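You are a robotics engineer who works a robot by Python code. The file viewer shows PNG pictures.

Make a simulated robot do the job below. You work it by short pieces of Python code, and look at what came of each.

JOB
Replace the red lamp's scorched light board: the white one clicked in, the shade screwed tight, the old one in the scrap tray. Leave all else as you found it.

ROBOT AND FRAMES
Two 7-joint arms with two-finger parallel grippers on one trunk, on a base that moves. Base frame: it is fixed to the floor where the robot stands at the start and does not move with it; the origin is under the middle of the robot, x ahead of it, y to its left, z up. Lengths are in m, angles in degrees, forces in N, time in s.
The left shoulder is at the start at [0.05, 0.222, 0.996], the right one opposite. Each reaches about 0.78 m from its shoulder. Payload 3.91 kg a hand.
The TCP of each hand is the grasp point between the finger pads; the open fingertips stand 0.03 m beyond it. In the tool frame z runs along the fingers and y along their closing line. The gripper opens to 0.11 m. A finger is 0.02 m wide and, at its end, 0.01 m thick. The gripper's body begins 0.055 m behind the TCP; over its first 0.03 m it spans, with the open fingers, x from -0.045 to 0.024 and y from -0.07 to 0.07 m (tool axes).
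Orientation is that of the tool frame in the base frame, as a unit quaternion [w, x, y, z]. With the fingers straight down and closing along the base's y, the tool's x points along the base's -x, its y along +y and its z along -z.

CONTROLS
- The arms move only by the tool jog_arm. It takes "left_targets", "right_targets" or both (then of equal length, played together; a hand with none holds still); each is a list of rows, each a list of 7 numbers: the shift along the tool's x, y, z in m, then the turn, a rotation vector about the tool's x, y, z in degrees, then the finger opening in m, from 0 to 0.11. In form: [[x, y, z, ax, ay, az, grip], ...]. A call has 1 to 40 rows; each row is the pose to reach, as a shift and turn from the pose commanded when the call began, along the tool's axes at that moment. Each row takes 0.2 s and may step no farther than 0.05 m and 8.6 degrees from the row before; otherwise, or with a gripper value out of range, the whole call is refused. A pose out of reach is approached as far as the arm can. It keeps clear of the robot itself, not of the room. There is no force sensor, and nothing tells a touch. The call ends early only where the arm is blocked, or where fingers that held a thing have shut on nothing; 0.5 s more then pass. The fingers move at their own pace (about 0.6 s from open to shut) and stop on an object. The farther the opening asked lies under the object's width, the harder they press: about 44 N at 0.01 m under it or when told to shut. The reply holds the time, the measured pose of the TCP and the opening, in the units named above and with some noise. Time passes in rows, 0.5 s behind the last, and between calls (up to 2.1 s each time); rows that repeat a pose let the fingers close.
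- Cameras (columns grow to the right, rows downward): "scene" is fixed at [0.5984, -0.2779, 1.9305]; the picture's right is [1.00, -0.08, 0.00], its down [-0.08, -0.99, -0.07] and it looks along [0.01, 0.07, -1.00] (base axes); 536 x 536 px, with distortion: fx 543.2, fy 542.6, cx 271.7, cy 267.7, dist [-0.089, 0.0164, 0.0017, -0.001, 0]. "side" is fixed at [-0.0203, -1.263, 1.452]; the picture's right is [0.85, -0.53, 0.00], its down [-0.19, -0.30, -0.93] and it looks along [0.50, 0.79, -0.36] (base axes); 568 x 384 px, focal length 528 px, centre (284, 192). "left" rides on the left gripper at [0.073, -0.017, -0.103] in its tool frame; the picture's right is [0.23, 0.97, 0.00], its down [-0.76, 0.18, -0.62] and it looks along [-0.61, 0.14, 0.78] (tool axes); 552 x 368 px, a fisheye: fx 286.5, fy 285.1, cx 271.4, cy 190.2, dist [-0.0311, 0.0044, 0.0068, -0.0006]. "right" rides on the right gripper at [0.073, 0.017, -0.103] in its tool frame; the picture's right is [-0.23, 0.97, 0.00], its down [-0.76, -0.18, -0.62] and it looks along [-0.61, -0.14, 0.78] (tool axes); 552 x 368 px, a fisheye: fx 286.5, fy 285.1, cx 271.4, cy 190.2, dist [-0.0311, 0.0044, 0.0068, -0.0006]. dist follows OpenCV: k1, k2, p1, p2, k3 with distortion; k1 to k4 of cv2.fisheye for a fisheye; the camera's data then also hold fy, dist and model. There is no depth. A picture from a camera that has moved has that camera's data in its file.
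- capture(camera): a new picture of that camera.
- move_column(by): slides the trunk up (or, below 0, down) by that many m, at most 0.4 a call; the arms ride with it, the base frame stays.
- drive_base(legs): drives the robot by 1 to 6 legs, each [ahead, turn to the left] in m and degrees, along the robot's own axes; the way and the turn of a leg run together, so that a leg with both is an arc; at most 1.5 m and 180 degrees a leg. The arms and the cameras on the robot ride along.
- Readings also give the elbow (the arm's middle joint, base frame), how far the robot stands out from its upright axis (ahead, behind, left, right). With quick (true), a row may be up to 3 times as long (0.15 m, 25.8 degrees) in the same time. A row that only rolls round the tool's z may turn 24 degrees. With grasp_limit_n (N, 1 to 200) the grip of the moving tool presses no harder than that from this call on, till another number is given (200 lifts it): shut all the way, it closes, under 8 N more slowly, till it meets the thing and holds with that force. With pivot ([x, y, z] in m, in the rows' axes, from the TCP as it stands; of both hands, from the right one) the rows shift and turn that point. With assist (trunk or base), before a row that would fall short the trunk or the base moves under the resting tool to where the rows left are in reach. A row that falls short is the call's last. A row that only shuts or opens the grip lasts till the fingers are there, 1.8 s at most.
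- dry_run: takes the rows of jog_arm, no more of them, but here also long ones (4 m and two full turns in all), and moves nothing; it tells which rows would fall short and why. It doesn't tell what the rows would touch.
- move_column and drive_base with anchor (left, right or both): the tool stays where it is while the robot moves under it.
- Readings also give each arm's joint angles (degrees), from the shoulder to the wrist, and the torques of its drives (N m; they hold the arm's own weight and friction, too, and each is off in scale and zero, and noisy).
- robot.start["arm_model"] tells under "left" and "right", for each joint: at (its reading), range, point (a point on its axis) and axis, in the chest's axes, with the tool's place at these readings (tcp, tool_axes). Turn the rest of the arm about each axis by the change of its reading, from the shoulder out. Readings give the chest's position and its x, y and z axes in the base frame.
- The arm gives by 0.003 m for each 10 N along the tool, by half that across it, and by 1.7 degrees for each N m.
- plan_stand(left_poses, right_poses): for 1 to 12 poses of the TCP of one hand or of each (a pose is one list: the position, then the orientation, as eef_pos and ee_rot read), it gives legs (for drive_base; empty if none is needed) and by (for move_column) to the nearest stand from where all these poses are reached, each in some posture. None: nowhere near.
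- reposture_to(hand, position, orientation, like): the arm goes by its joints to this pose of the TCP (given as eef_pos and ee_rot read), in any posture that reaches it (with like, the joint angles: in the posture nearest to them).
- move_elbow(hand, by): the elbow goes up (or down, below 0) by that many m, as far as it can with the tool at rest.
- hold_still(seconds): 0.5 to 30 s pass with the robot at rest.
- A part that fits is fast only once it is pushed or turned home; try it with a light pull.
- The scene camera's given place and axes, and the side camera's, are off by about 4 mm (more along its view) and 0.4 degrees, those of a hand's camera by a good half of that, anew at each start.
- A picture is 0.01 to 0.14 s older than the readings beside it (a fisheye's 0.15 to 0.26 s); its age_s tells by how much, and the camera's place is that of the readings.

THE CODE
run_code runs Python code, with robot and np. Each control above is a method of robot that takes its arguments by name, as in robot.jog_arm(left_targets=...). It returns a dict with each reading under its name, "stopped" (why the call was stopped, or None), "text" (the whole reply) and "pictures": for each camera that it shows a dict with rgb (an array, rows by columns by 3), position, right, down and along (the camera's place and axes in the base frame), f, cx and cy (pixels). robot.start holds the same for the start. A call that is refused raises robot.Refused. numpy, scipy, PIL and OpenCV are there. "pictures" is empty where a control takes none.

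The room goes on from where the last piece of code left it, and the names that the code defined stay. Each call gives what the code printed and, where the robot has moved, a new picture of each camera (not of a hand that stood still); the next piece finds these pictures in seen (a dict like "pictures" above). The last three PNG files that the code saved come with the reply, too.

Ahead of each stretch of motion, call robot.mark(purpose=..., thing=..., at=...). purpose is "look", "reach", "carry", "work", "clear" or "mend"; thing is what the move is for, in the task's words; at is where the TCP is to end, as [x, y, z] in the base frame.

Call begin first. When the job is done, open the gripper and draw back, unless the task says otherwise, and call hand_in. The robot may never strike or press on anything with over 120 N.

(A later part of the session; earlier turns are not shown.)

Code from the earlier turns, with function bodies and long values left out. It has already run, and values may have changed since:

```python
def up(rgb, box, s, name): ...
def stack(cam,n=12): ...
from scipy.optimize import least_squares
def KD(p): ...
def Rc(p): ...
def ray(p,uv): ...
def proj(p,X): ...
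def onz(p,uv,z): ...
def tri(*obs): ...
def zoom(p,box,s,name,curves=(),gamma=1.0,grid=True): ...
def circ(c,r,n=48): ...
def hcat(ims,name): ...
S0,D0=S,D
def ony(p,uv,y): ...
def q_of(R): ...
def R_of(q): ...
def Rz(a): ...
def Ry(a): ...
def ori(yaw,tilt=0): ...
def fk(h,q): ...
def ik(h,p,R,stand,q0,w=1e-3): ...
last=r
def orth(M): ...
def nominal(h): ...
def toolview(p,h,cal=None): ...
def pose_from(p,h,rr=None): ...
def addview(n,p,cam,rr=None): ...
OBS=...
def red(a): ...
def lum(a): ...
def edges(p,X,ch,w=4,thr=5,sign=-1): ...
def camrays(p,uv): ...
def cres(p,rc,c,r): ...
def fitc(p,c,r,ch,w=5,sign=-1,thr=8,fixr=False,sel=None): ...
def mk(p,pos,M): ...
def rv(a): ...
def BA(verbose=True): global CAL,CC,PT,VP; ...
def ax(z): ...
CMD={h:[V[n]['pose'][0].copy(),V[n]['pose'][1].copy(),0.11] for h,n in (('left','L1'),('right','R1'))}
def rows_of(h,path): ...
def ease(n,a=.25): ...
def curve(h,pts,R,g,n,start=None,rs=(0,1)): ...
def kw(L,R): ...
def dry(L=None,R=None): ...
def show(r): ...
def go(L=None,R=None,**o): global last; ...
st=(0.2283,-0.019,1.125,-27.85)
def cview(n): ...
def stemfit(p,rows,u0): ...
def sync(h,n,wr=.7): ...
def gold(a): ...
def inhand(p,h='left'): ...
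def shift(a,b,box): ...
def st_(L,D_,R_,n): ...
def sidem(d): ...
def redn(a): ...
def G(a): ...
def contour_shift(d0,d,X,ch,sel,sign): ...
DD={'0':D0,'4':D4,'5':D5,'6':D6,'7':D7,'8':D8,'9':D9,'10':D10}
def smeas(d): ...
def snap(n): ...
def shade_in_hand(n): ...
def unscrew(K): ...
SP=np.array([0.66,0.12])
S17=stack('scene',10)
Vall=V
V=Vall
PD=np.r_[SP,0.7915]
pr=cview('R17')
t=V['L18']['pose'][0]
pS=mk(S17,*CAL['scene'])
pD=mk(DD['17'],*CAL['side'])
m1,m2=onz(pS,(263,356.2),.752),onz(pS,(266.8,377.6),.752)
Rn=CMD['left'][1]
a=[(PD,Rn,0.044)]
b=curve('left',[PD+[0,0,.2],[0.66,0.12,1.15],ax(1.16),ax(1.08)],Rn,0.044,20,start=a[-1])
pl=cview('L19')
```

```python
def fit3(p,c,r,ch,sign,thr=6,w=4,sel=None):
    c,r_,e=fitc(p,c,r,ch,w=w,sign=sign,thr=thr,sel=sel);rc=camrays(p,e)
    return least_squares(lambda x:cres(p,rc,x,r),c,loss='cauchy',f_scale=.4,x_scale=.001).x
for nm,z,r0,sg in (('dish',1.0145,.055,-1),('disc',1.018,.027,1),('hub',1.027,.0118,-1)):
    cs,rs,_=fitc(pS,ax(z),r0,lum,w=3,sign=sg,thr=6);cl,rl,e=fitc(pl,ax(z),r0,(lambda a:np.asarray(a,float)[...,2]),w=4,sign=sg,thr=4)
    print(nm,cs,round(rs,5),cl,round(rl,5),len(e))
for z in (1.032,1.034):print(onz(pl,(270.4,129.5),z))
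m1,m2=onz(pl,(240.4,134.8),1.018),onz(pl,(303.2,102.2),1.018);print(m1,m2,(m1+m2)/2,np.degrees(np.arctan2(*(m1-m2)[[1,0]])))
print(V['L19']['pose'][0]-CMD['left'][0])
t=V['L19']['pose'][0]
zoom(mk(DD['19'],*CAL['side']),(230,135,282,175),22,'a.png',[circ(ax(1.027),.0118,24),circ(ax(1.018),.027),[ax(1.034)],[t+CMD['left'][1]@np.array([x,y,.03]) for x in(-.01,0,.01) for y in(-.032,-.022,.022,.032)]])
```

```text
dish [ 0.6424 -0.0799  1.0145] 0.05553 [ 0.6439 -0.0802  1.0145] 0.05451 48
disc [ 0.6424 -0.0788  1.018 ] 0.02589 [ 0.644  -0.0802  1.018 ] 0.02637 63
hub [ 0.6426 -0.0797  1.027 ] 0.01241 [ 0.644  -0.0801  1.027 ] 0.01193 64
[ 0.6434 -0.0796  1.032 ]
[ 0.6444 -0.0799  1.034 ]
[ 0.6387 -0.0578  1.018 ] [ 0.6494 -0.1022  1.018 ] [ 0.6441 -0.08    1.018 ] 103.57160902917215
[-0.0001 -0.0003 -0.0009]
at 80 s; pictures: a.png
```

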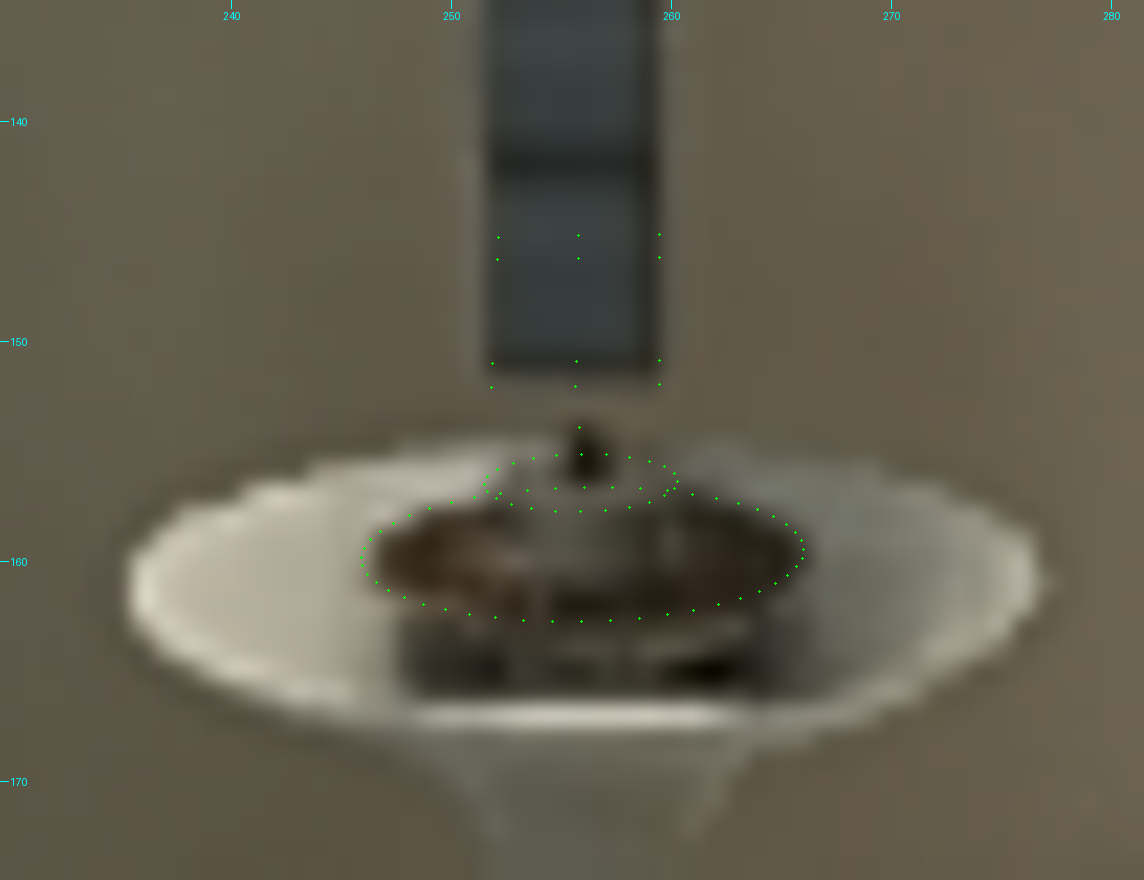

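```python
OB=np.array([0.6435,-0.0799,1.0495]);Rn=CMD['left'][1]
robot.mark(purpose='reach',thing="scorched light board",at=list(OB))
a=curve('left',[OB],Rn,0.036,5)+[(OB,Rn,0.027),(OB,Rn,0.021),(OB,Rn,0.0)]
r=go(a);snap('20')
hcat([zoom(DD['20'],(228,132,284,182),14,None,gamma=.8),zoom(inhand(V['L20']['p']),(200,70,345,200),6,None,[circ([0,0,-.022],.012),circ([0,0,-.031],.0265)],gamma=.7)],'a.png')
robot.mark(purpose='work',thing="scorched light board",at=list(OB+[0,0,.012]))
r=go(curve('left',[OB+[0,0,.012]],Rn,0,9));snap('21')
hcat([zoom(DD['21'],(228,132,284,182),14,None,gamma=.8),zoom(inhand(V['L21']['p']),(200,70,345,200),6,None,[circ([0,0,-.022],.012),circ([0,0,-.031],.0265)],gamma=.7)],'b.png')
```

```text
left pos [ 0.643  -0.0797  1.0506] err mm [-0.5  0.2  1.1] rot err [-0.11  0.03  0.23] w 0.0225
   q [115.6, 40.2, -98.8, 108.9, -69.1, 91.2, 65.4] tq [9.64, -0.99, 6.71, -2.7, -0.01, 0.15, 0.26] elbow [0.6516, 0.2092, 1.2242]
right pos [ 0.6374 -0.0844  0.8652] err mm [ 0.1  0.4 -0.1] rot err [0.05 0.07 0.01] w 0.0176
   q [72.7, 19.0, -103.2, 104.0, -151.4, 22.4, -133.2] tq [12.0, -0.6, 5.86, 0.92, -0.35, -0.25, 0.0] elbow [0.3713, -0.4356, 1.0335]
t 82.4 chest [0.2288, -0.0191, 1.1243] stopped None
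left pos [ 0.6431 -0.0807  1.0616] err mm [-0.4 -0.8  0.1] rot err [0.  0.  0.2] w 0.0225
   q [117.8, 39.7, -99.4, 107.8, -67.2, 91.8, 64.7] tq [9.77, -0.66, 6.69, -2.21, 0.08, 0.01, 0.33] elbow [0.6498, 0.207, 1.234]
right pos [ 0.6373 -0.0849  0.8651] err mm [ 0.  -0.1 -0.2] rot err [ 0.14 -0.   -0.1 ] w 0.0176
   q [72.6, 19.1, -103.1, 104.1, -151.5, 22.4, -133.2] tq [12.06, -1.13, 6.09, 1.09, -0.26, -0.38, -0.01] elbow [0.3721, -0.4359, 1.0337]
t 84.7 chest [0.2287, -0.0192, 1.1243] stopped None
at 85 s; pictures: scene, left, side, a.png, b.png
```

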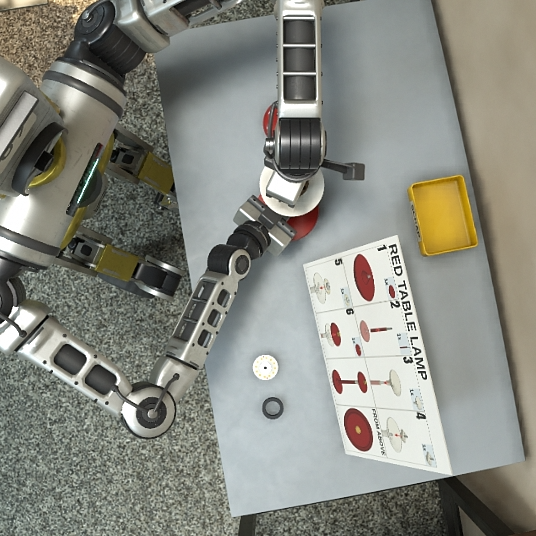

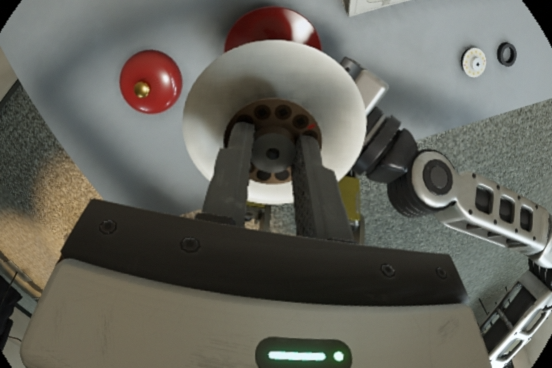

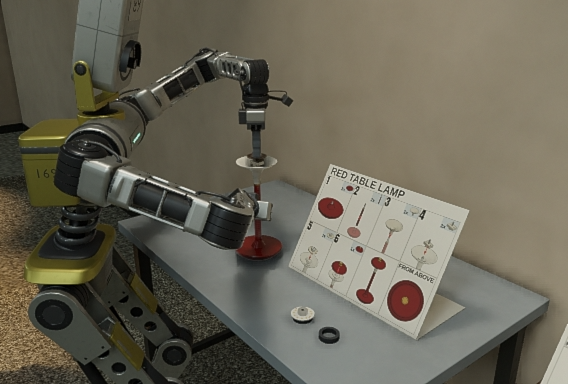

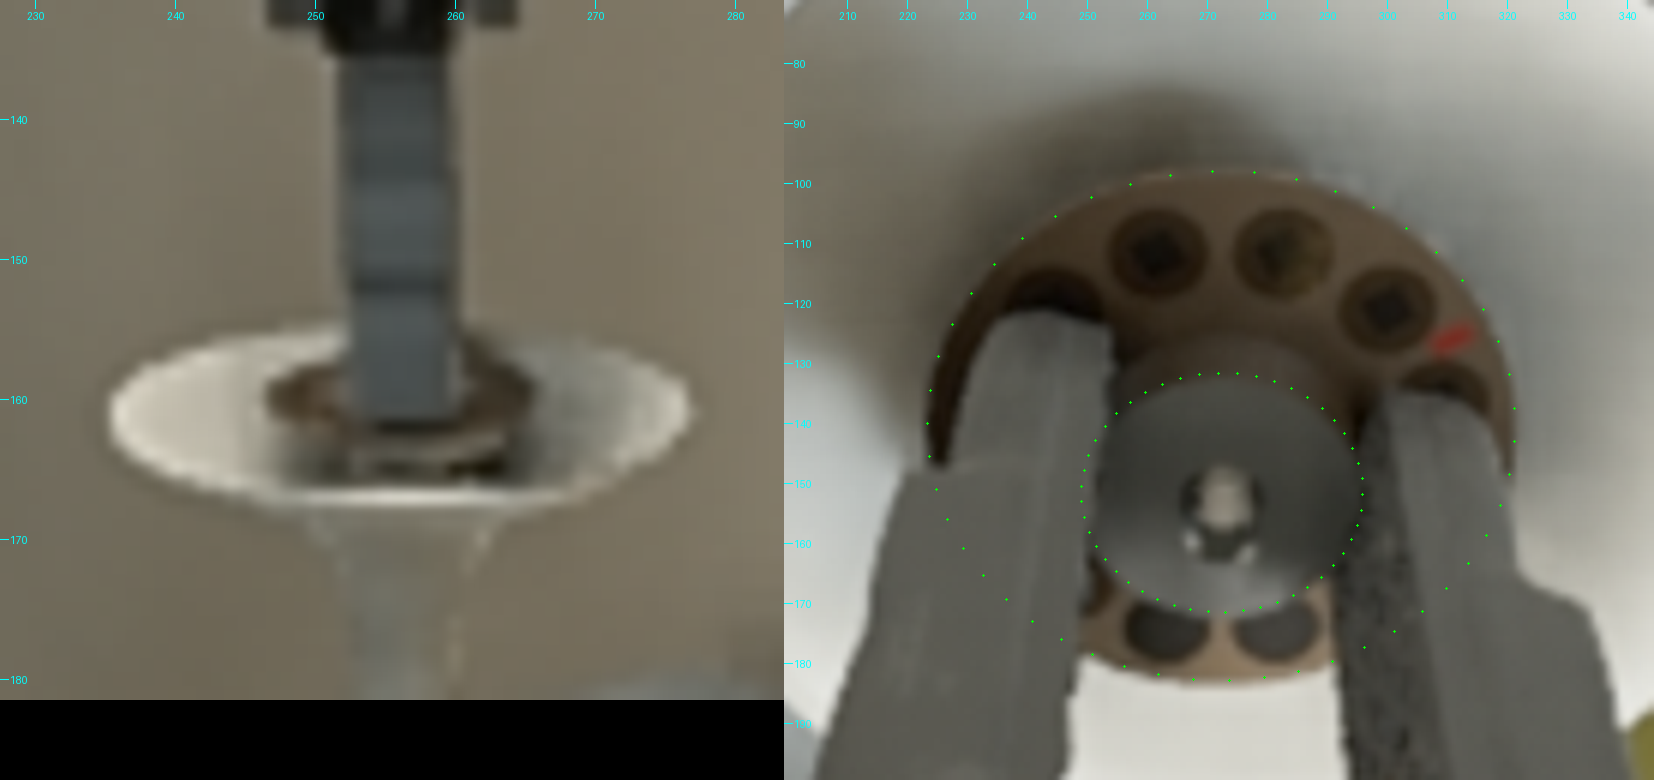

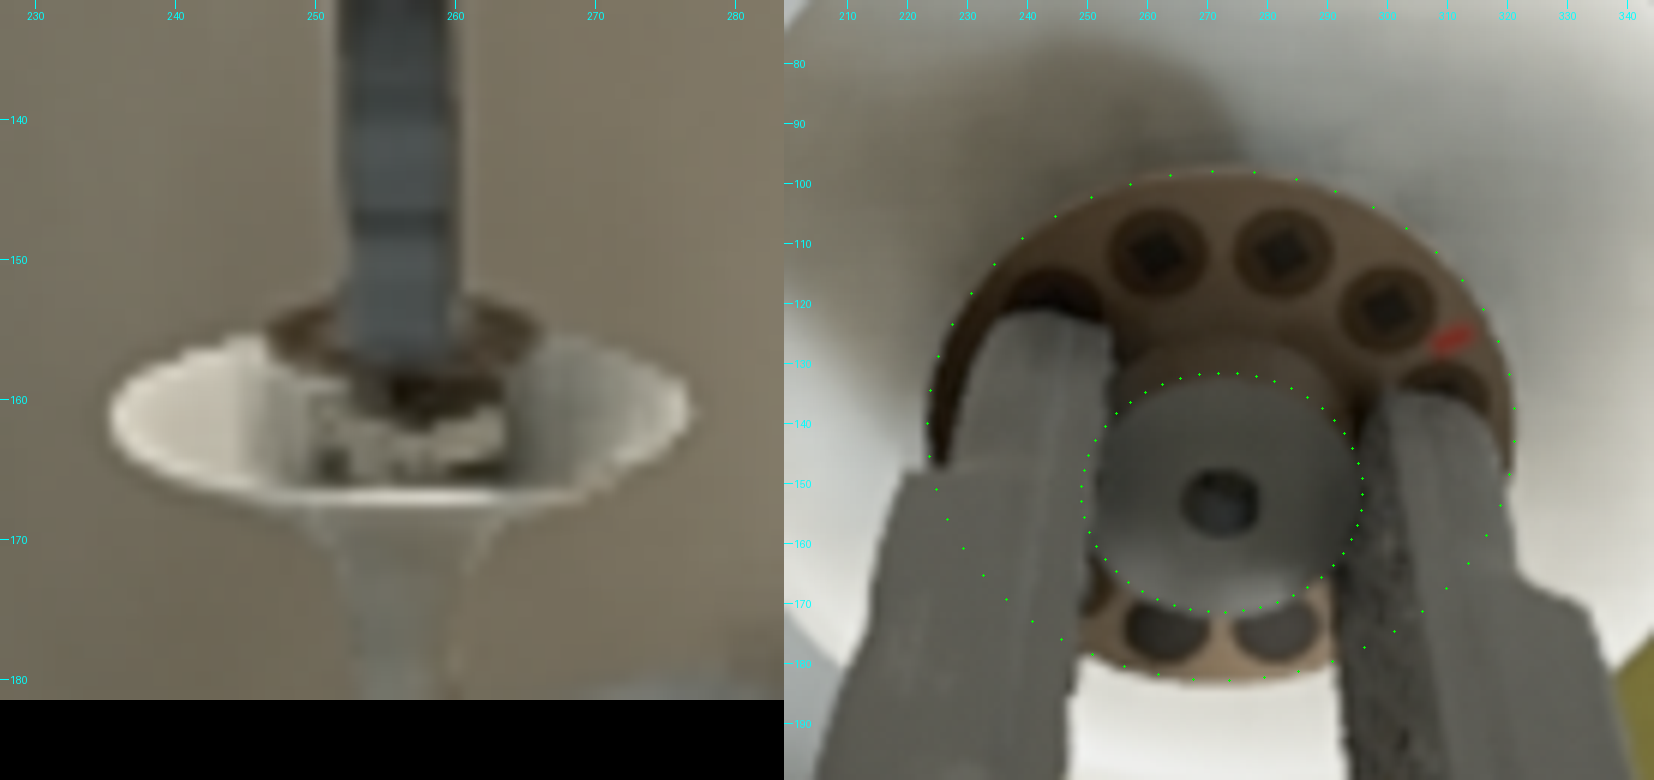

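```python
robot.mark(purpose='carry',thing="scorched light board",at=[0.958,-0.080,0.783])
r=go(curve('left',[OB+[0,0,.042]],Rn,0,8));snap('22')
hcat([zoom(DD['22'],(228,122,284,182),14,None,gamma=.8),zoom(inhand(V['L22']['p']),(180,20,365,200),5,None,[circ([0,0,-.022],.012),circ([0,0,-.031],.0265)],gamma=.7)],'b.png')
RT=ori(138,-30);BT=np.array([0.970,-0.090,0.7575]);PT_=BT-RT[:,2]*0.031;print(PT_)
p0=CMD['left'][0].copy()
pL=curve('left',[p0+[0.06,0.03,.02],[0.93,-0.03,1.05],PT_+[0,0,.13],PT_+[0,0,.05]],RT,0,24)
NB=np.array([0.5669,-0.4151]);RN=ori(-45)
q0,R0_,_=CMD['right']
a=[(q0,R0_,0.022),(q0,R0_,0.045),(q0,R0_,0.045)]
pR=a+curve('right',[q0-R0_[:,2]*.13,[0.52,-0.24,0.95],np.r_[NB,0.93],np.r_[NB,0.83]],RN,0.045,24,start=a[-1],rs=(.17,1))
dry(pL,pR)
for h,path in (('left',pL),('right',pR)):
    q=np.array(last[h+'_joint angles'])
    for p,R,g in path[2::3]:
        o=ik(h,p,R,st,q);q=o[0];print(h,p,o)
```

```text
left pos [ 0.6439 -0.0791  1.0906] err mm [ 0.4  0.8 -0.9] rot err [-0.11  0.03  0.2 ] w 0.0225
   q [120.2, 39.1, -97.3, 105.2, -64.3, 95.4, 63.9] tq [9.91, -1.31, 7.22, -3.44, 0.16, 0.04, 0.2] elbow [0.644, 0.2086, 1.245]
right pos [ 0.6373 -0.0848  0.8651] err mm [ 0.  -0.  -0.2] rot err [ 0.14 -0.   -0.1 ] w 0.0176
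   q [72.6, 19.1, -103.1, 104.1, -151.5, 22.5, -133.2] tq [11.98, -1.51, 6.17, 1.38, -0.36, -0.44, 0.0] elbow [0.3728, -0.4367, 1.0367]
t 86.5 chest [0.2288, -0.0191, 1.1243] stopped None
[ 0.9585 -0.0796  0.7843]
left_targets 27 max step 0.03 1.8
right_targets 27 max step 0.024 7.0
every row is in reach
left [ 0.6551 -0.075   1.094 ] (array([120.,  40., -97., 104., -66.,  96.,  61.]), 0.0, array([0.643, 0.213, 1.244]), array([ 0.652, -0.073,  1.284]))
left [ 0.7049 -0.0625  1.0915] (array([119.,  44., -98., 100., -71.,  95.,  52.]), 0.0, array([0.644, 0.228, 1.233]), array([ 0.692, -0.053,  1.281]))
left [ 0.7871 -0.0532  1.0664] (array([ 114.,   45., -101.,   89.,  -79.,   89.,   37.]), 0.0, array([0.651, 0.231, 1.213]), array([ 0.761, -0.033,  1.254]))
left [ 0.8644 -0.0536  1.0206] (array([ 107.,   42., -102.,   75.,  -83.,   78.,   24.]), 0.0, array([0.662, 0.214, 1.187]), array([ 0.826, -0.023,  1.204]))
left [ 0.921  -0.062   0.9604] (array([  98.,   38., -102.,   61.,  -85.,   67.,   13.]), 0.0, array([0.671, 0.188, 1.154]), array([ 0.871, -0.02 ,  1.139]))
left [ 0.951  -0.0734  0.8946] (array([  89.,   34., -101.,   51.,  -85.,   55.,    5.]), 0.0, array([0.674, 0.165, 1.115]), array([ 0.89 , -0.021,  1.067]))
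left [ 0.9581 -0.0791  0.8482] (array([  83.,   32., -101.,   47.,  -85.,   46.,    2.]), 0.0, array([0.672, 0.157, 1.087]), array([ 0.89 , -0.018,  1.015]))
left [ 0.9585 -0.0796  0.8343] (array([  81.,   32., -101.,   47.,  -85.,   43.,    1.]), 0.0, array([0.671, 0.157, 1.08 ]), array([ 0.888, -0.016,  0.999]))
right [ 0.6373 -0.0848  0.8653] (array([  73.,   19., -103.,  104., -152.,   23., -133.]), 0.0, array([ 0.372, -0.437,  1.035]), array([ 0.521, -0.201,  0.96 ]))
right [ 0.6245 -0.098   0.8756] (array([  74.,   23., -103.,  109., -151.,   23., -133.]), 0.0, array([ 0.361, -0.452,  1.044]), array([ 0.508, -0.214,  0.971]))
right [ 0.5919 -0.1388  0.9012] (array([  79.,   34., -105.,  119., -148.,   22., -134.]), 0.0, array([ 0.323, -0.488,  1.072]), array([ 0.475, -0.255,  0.996]))
right [ 0.5633 -0.1989  0.9221] (array([  86.,   43., -104.,  129., -135.,   36., -126.]), 0.0, array([ 0.283, -0.514,  1.106]), array([ 0.444, -0.282,  1.044]))
right [ 0.5514 -0.2661  0.9273] (array([  93.,   50., -104.,  128., -118.,   46., -124.]), 0.0, array([ 0.252, -0.525,  1.13 ]), array([ 0.445, -0.317,  1.076]))
right [ 0.553  -0.3344  0.9154] (array([  95.,   51., -104.,  120., -105.,   56., -123.]), 0.0, array([ 0.245, -0.527,  1.139]), array([ 0.473, -0.358,  1.086]))
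right [ 0.5614 -0.3907  0.884 ] (array([  94.,   47., -106.,  105.,  -96.,   65., -119.]), 0.0, array([ 0.266, -0.521,  1.134]), array([ 0.518, -0.397,  1.069]))
right [ 0.5664 -0.4134  0.8458] (array([  91.,   40., -108.,   93.,  -92.,   70., -114.]), 0.0, array([ 0.296, -0.508,  1.121]), array([ 0.556, -0.414,  1.036]))
right [ 0.5669 -0.4151  0.83  ] (array([  89.,   38., -108.,   88.,  -90.,   71., -112.]), 0.0, array([ 0.308, -0.502,  1.114]), array([ 0.567, -0.415,  1.02 ]))
at 86 s; pictures: scene, left, side, b.png
```

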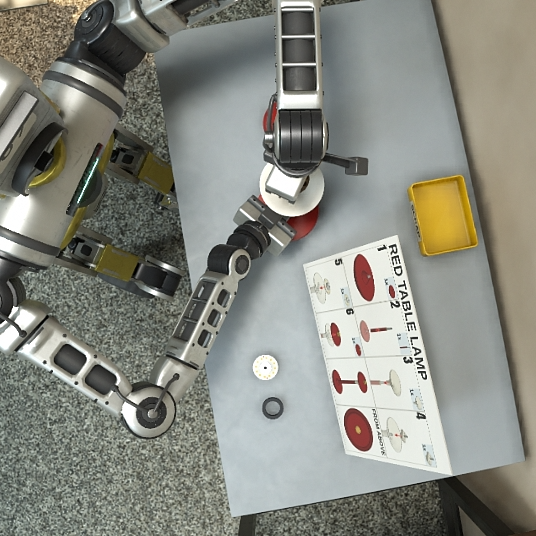

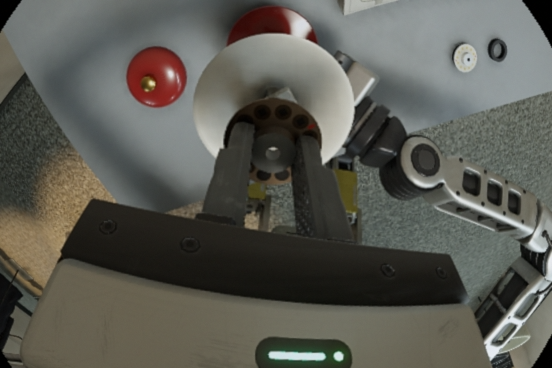

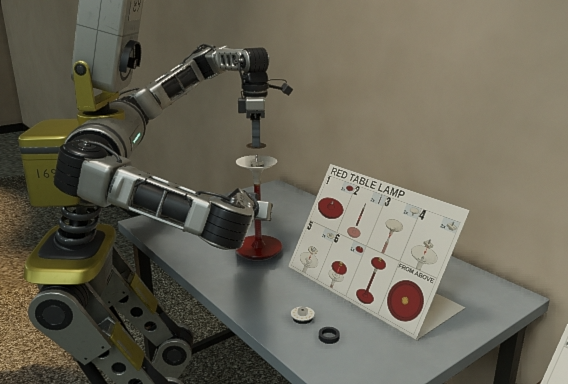

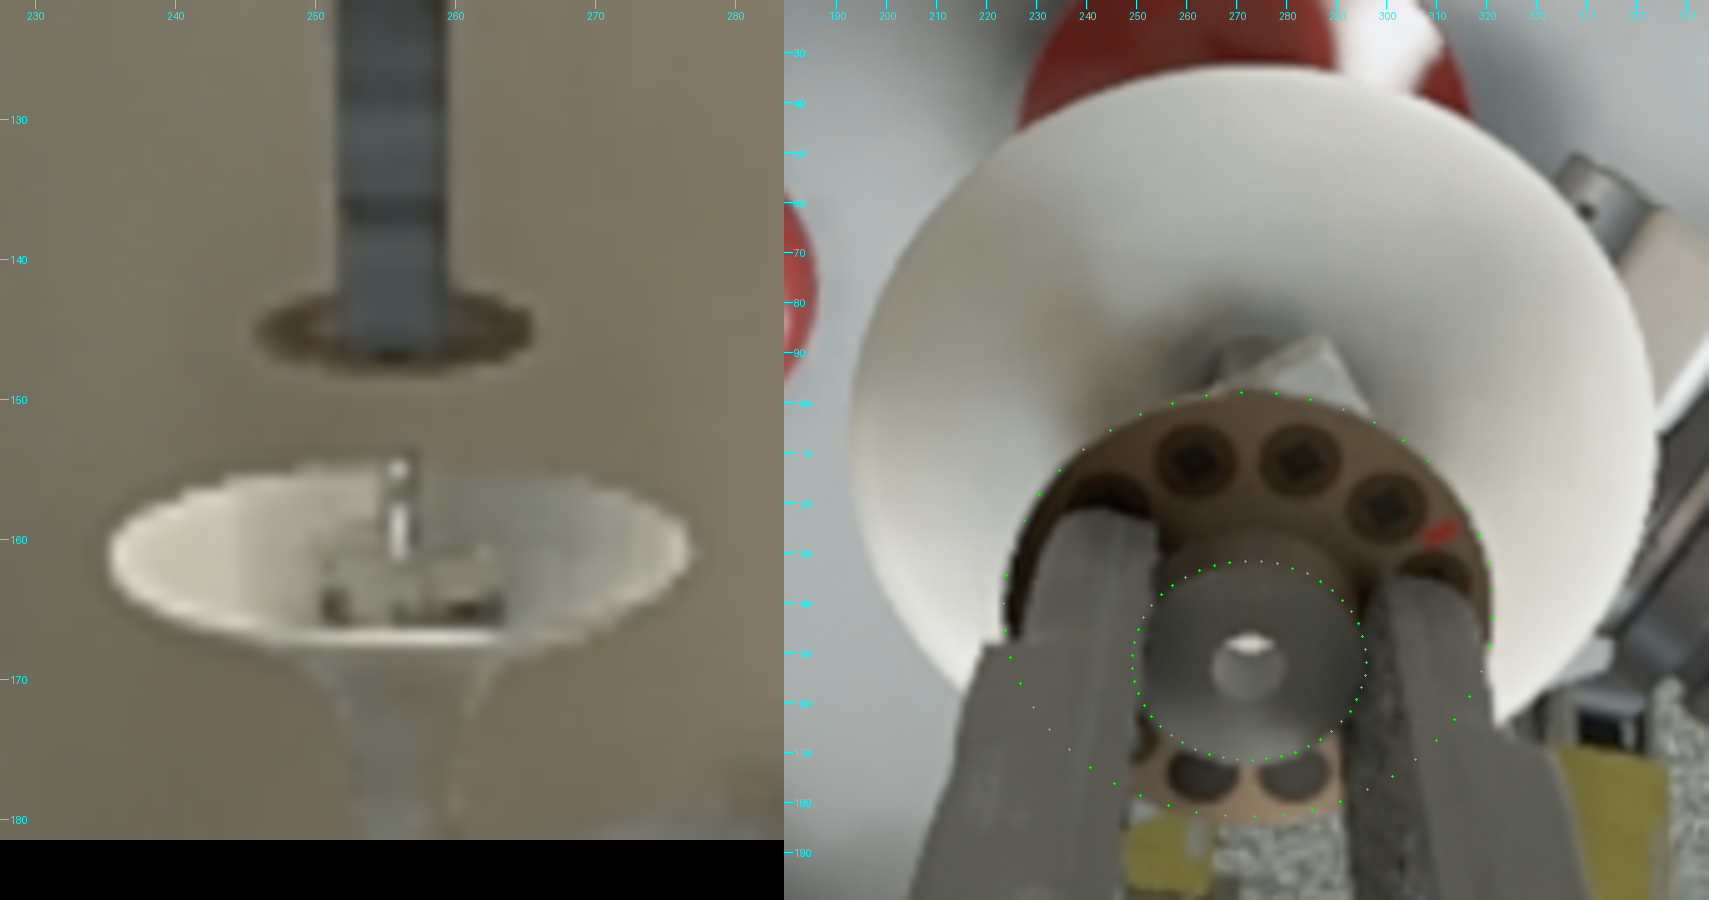

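```python
robot.mark(purpose='carry',thing="scorched light board",at=list(PT_))
r=go(pL,pR);snap('23');S23=stack('scene',10)
hcat([zoom(S23,(250,145,330,225),10,None,gamma=2.5),zoom(DD['23'],(228,138,284,192),14,None)],'a.png')
pr=cview('R23')
zoom(pr,(215,55,330,170),8,'b.png',[circ(np.r_[NB,.7606],.012),circ(np.r_[NB,.7516],.0265)])
```

```text
left pos [ 0.9589 -0.0788  0.8337] err mm [ 0.4  0.8 -0.6] rot err [-0.    0.08  0.01] w 0.0225
   q [80.1, 32.0, -98.4, 46.5, -86.9, 44.4, 0.7] tq [13.86, 0.82, 5.69, -0.6, 0.05, -0.49, 0.26] elbow [0.6695, 0.1588, 1.0743]
right pos [ 0.5674 -0.4153  0.8288] err mm [ 0.5 -0.2 -1.2] rot err [ 0.11 -0.04  0.23] w 0.0446
   q [90.9, 37.1, -111.3, 88.2, -88.4, 69.3, -112.4] tq [14.32, -1.0, 5.82, -1.04, -0.08, 0.08, -0.08] elbow [0.3093, -0.4997, 1.1192]
t 92.2 chest [0.2285, -0.0199, 1.1238] stopped None
at 92 s; pictures: scene, right, left, side, a.png, b.png
```

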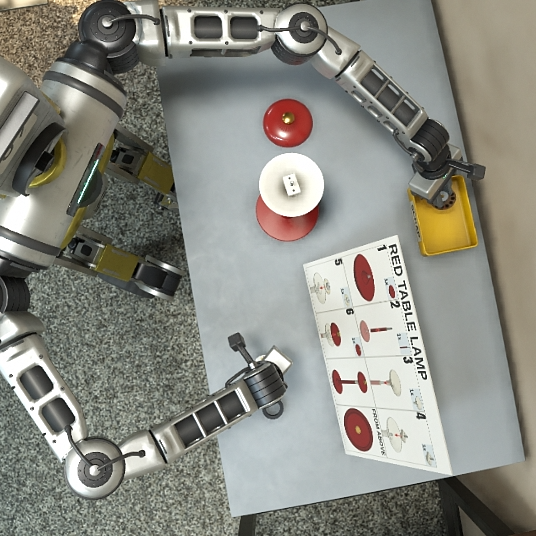

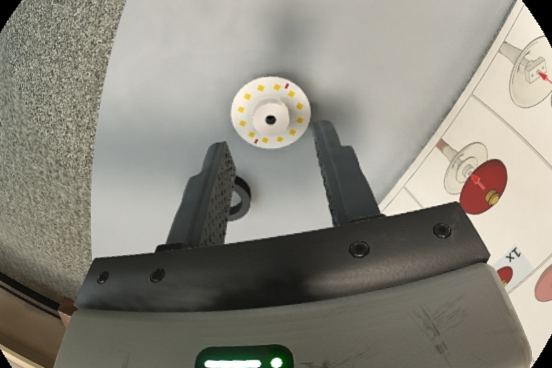

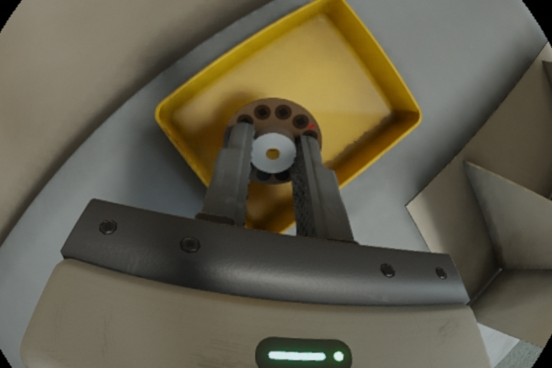

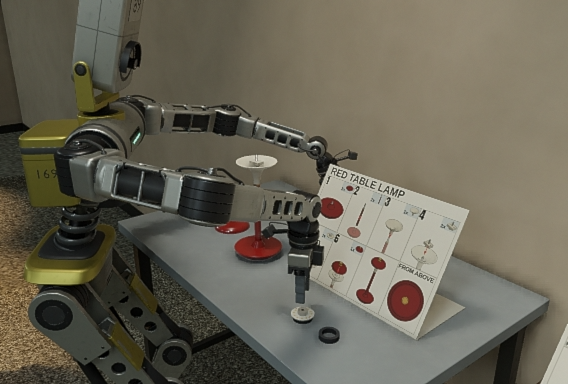

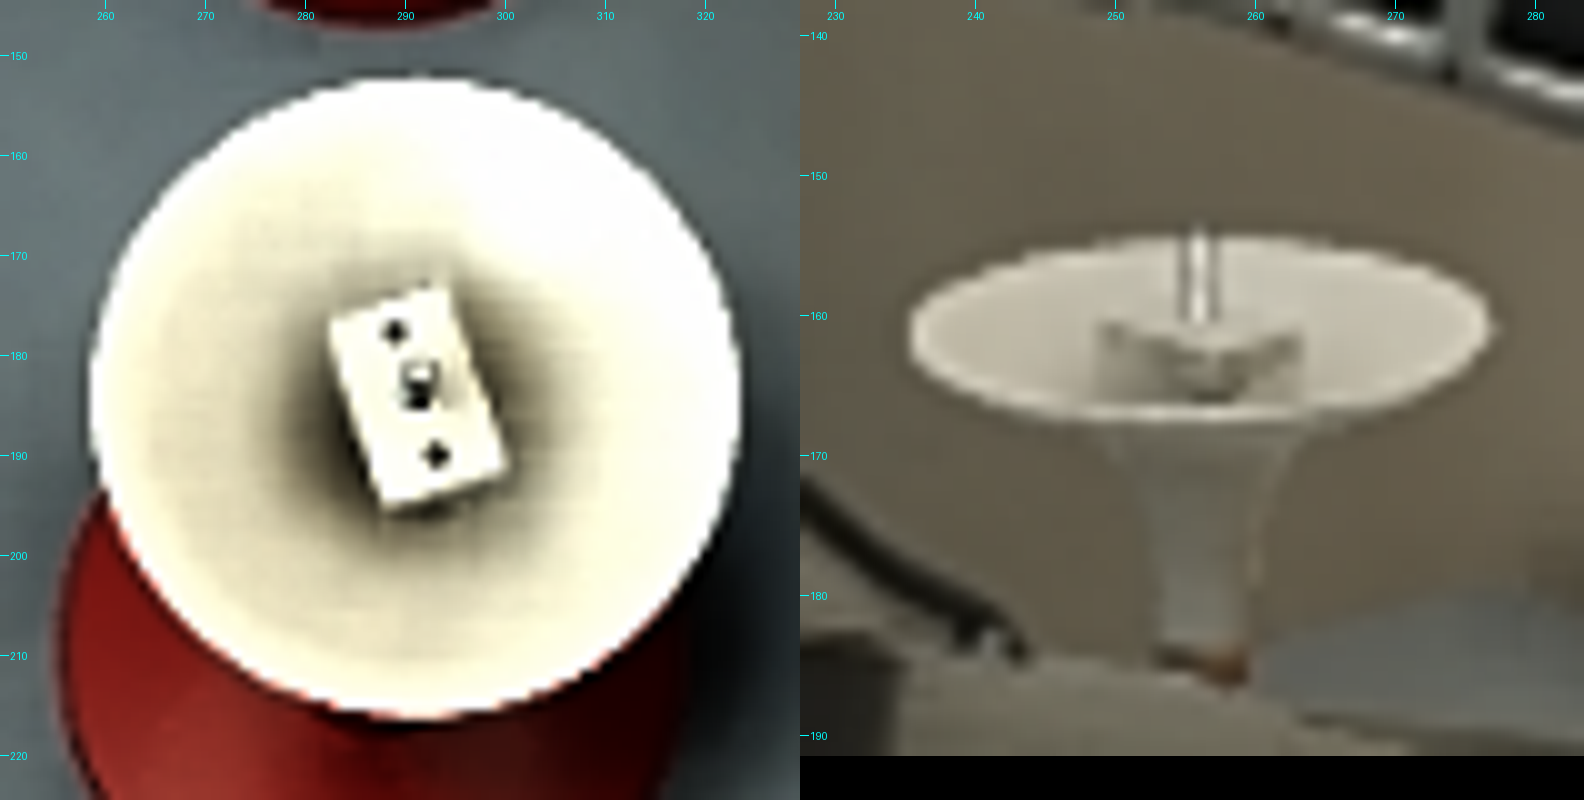

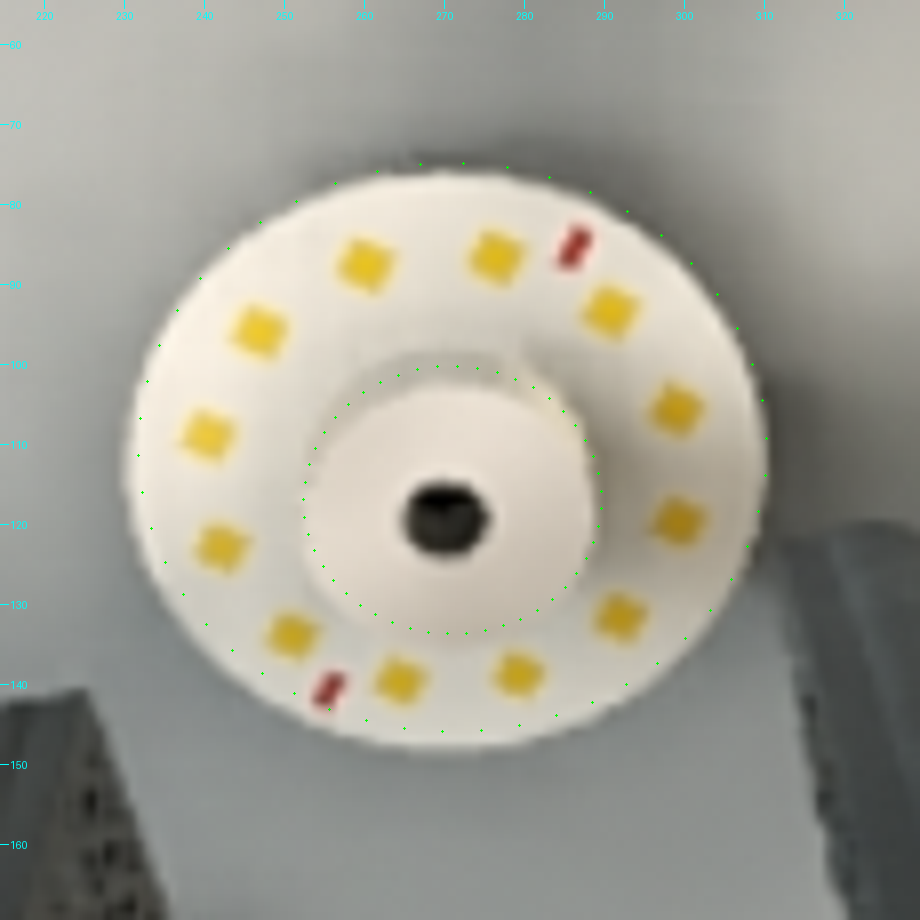

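```python
def yel(a):
    a=np.asarray(a,float);return (a[...,1]-a[...,2])/(a[...,1]+a[...,2]+1)*200
def cent(I,uv,w=5):
    for it in range(3):
        u,v=int(round(uv[0])),int(round(uv[1]));P_=I[v-w:v+w+1,u-w:u+w+1];lo=np.percentile(P_,25);W=np.clip(P_-lo-.3*(P_.max()-lo),0,.4*(P_.max()-lo))
        yy,xx=np.mgrid[-w:w+1,-w:w+1];uv=(u+(W*xx).sum()/W.sum(),v+(W*yy).sum()/W.sum())
    return np.array(uv),P_.max()-lo
def leds(c,a,r,tilt=(0,0)):
    t=np.radians(a+15+30*np.arange(12));return np.array(c)+(r*np.c_[np.cos(t),np.sin(t),0*t])@rv([tilt[0],tilt[1],0]).T
def ledobs(p,c,a,r=.020,w=5,thr=25,ch=yel):
    I=ch(p['rgb']);o=[cent(I,uv,w) for uv in proj(p,leds(c,a,r))];k=np.array([x[1]>thr for x in o]);return np.array([x[0] for x in o]),k
uv,k=ledobs(pr,np.r_[NB,.7516],96)
s=least_squares(lambda x:(proj(pr,leds([x[0],x[1],.7516],x[2],x[3]))-uv)[k].ravel(),[*NB,96,.02],x_scale=[.001,.001,1,.001]);print(s.x,np.round(s.x[3],5),s.fun.std(),k.sum())
s=least_squares(lambda x:(proj(pr,leds(x[:3],x[3],.020,x[4:]))-uv)[k].ravel(),[*NB,.7516,96,0,0],x_scale=[.001,.001,.001,1,.01,.01]);print(s.x,s.fun.std())
pS0=mk(S0,*CAL['scene']);uvs,ks=ledobs(pS0,np.r_[NB,.7516],96,w=2,thr=3)
s=least_squares(lambda x:(proj(pS0,leds([x[0],x[1],.7516],x[2],x[3]))-uvs)[ks].ravel(),[*NB,96,.02],x_scale=[.001,.001,1,.001]);print('scene',s.x,np.round(s.x[3],5),s.fun.std(),ks.sum())
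p1=VP['R1'];uvs,ks=ledobs(p1,np.r_[NB,.7516],96,w=2,thr=3)
s=least_squares(lambda x:(proj(p1,leds([x[0],x[1],.7516],x[2],x[3]))-uvs)[ks].ravel(),[*NB,96,.02],x_scale=[.001,.001,1,.001]);print('R1',s.x,np.round(s.x[3],5),s.fun.std(),ks.sum())
print('hole',onz(pr,(270.2,119.4),.7606),tri((pr,(270.2,119.4)),*[(VP[v],u) for v,u in OBS['hole'].items()]))
print(V['R23']['pose'][0]-CMD['right'][0])
pS=mk(S23,*CAL['scene']);I=-lum(S23['rgb']);h1,h2=[onz(pS,cent(I,u,2)[0],1.015) for u in ((288.9,177.6),(293.1,190))];print(h1,h2,(h1+h2)/2,np.degrees(np.arctan2(*(h1-h2)[[1,0]])))
print(fitc(pS,ax(1.0145),.055,lum,w=3)[:2])
RT=ori(138,-22);BT=np.array([0.970,-0.092,0.7545]);PT_=BT-RT[:,2]*0.031
pL=curve('left',[PT_],RT,0,7);dry(pL);print(ik('left',PT_,RT,st,np.array(last['left_joint angles'])))
pl=cview('L23');TR=np.array([[0.913,-0.046],[1.03,-0.032],[1.048,-0.192],[0.93,-0.206]])
edge=lambda z:np.vstack([np.c_[np.linspace(TR[i],TR[(i+1)%4],20),np.full(20,z)] for i in range(4)])
zoom(pl,(140,0,440,250),4,'a.png',[edge(.773),circ([.97,-.092,.742],.0265)])
t=V['R23']['pose'][0]
zoom(mk(DD['23'],*CAL['side']),(280,290,325,330),20,'b.png',[circ(np.r_[NB,.7606],.012,24),circ(np.r_[NB,.7516],.0265),[t+CMD['right'][1]@np.array([x,y,.03]) for x in(-.01,0,.01) for y in(-.032,-.022,.022,.032)]])
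```

```text
[ 0.5672 -0.4167 95.4224  0.0203] 0.02028 0.039514502547067246 12
[ 0.5667 -0.4157  0.7542 95.3888  0.0032  0.0056] 0.02753370680067459
scene [ 0.567  -0.4151 95.6111  0.0203] 0.02028 0.11485349312756161 12
R1 [ 0.5673 -0.4154 95.1341  0.0201] 0.02014 0.22654290516409292 12
hole [ 0.5672 -0.4166  0.7606] (array([ 0.5669, -0.4153,  0.7607]), [0.0012, 0.0001, 0.0008, 0.0006, 0.0003, 0.0, 0.0007])
[ 0.0007 -0.0002 -0.0012]
[ 0.6394 -0.0685  1.015 ] [ 0.6448 -0.0906  1.015 ] [ 0.6421 -0.0796  1.015 ] 103.792789792211
(array([ 0.6419, -0.0801,  1.0145]), np.float64(0.055579661573293415))
left_targets 7 max step 0.01 1.5
every row is in reach
(array([ 74.,  12., -92.,   8., -79.,  52., -22.]), 0.17, array([0.646, 0.058, 1.041]), array([ 0.906, -0.036,  0.959]))
at 92 s; pictures: scene, side, a.png, b.png
```

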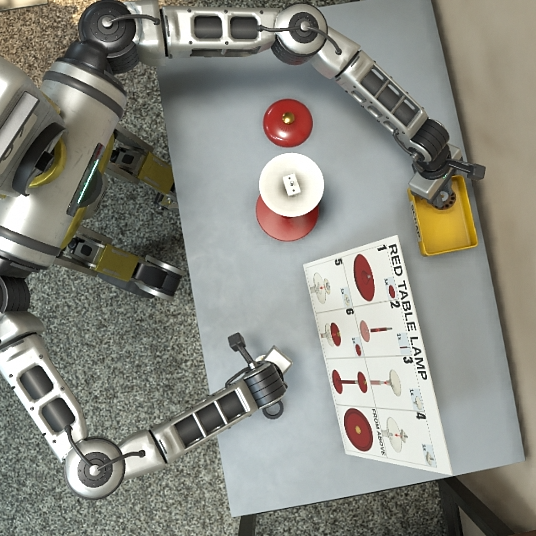

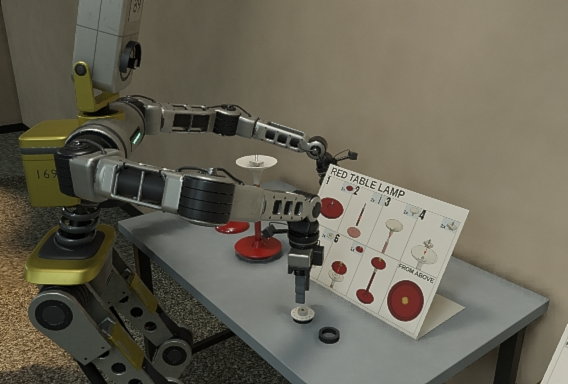

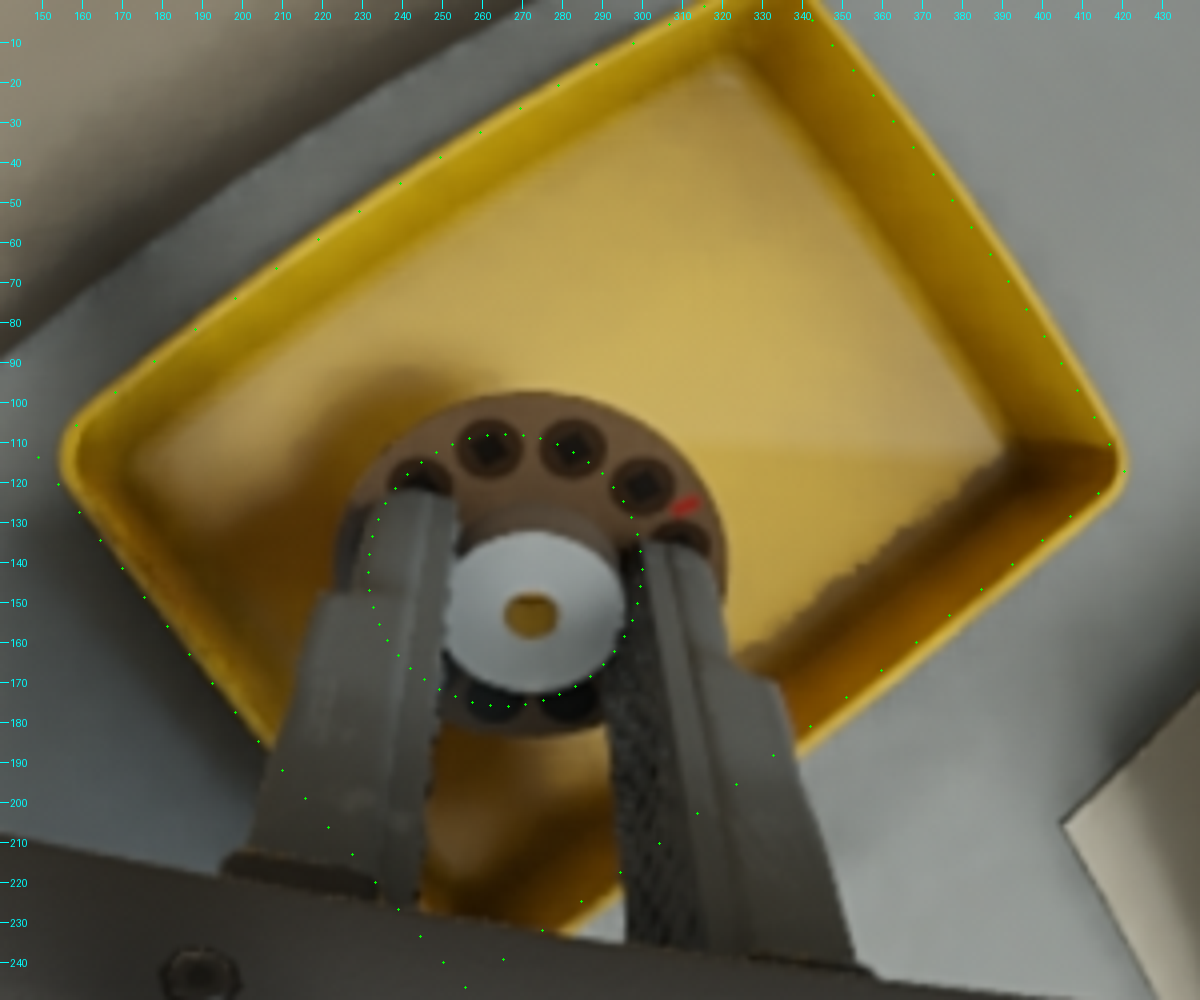

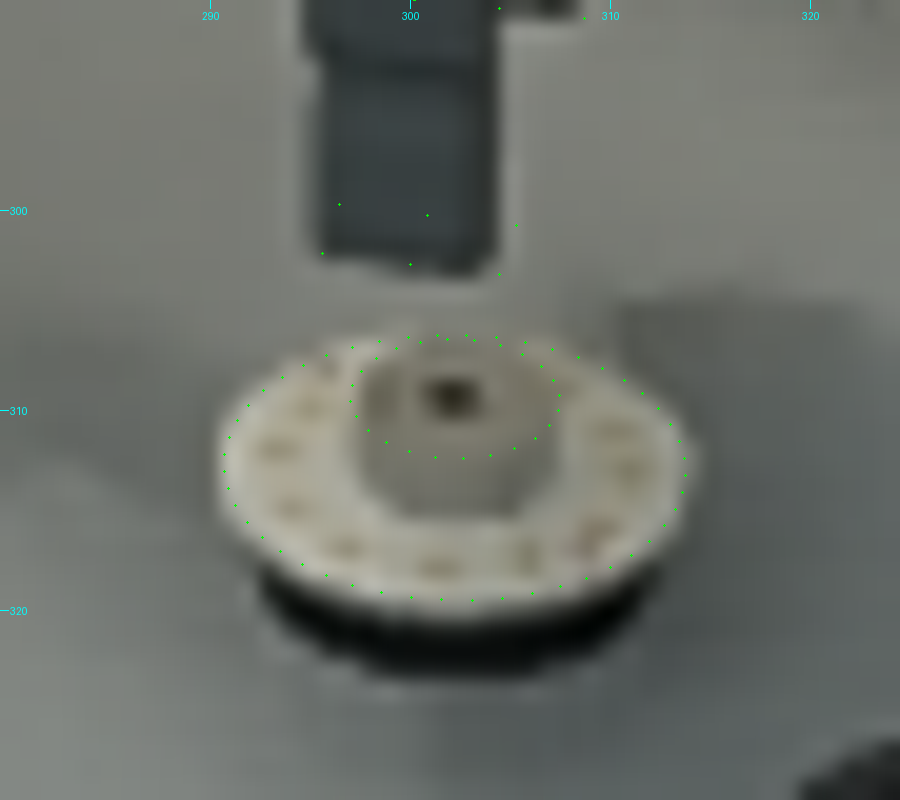

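```python
RT=ori(138,-28);BT=np.array([0.968,-0.089,0.7565]);PT_=BT-RT[:,2]*0.031
print(ik('left',PT_,RT,st,np.array(last['left_joint angles'])))
GN=np.array([0.5664,-0.4160,0.7840])
robot.mark(purpose='carry',thing="scorched light board",at=list(PT_))
r=go(curve('left',[PT_],RT,0,8),curve('right',[GN],RN,0.034,8));snap('24')
pr=inhand(V['R24']['p'],'right')
zoom(pr,(200,70,345,200),7,'a.png',[circ([0,0,-.022],.012),circ([0,0,-.031],.0265),leds([0,0,-.031],95.4+45,.0202)])
zoom(V['L24']['p'],(140,0,440,250),4,'b.png')
print(V['R24']['pose'][0],V['L24']['pose'][0]-CMD['left'][0])
```

```text
(array([ 74.,  26., -97.,  35., -84.,  43.,  -6.]), 0.0, array([0.663, 0.13 , 1.047]), array([ 0.891, -0.02 ,  0.952]))
left pos [ 0.9567 -0.0793  0.7847] err mm [-0.5 -0.   0.8] rot err [-0.26  0.09  0.02] w 0.0225
   q [74.2, 26.4, -96.4, 35.7, -83.9, 42.8, -6.5] tq [14.15, 0.83, 4.19, -0.98, 0.05, -0.36, 0.34] elbow [0.6647, 0.1336, 1.0447]
right pos [ 0.5672 -0.4151  0.7842] err mm [0.8 0.9 0.2] rot err [ 0.11 -0.04  0.23] w 0.0358
   q [85.6, 35.2, -112.4, 84.2, -91.1, 64.8, -113.0] tq [13.59, -0.76, 4.71, -0.71, -0.19, 0.07, -0.01] elbow [0.3189, -0.4933, 1.0944]
t 94.2 chest [0.2283, -0.0198, 1.1239] stopped None
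[ 0.567  -0.4154  0.7837] [0.0004 0.0008 0.0016]
at 94 s; pictures: scene, right, left, side, a.png, b.png
```

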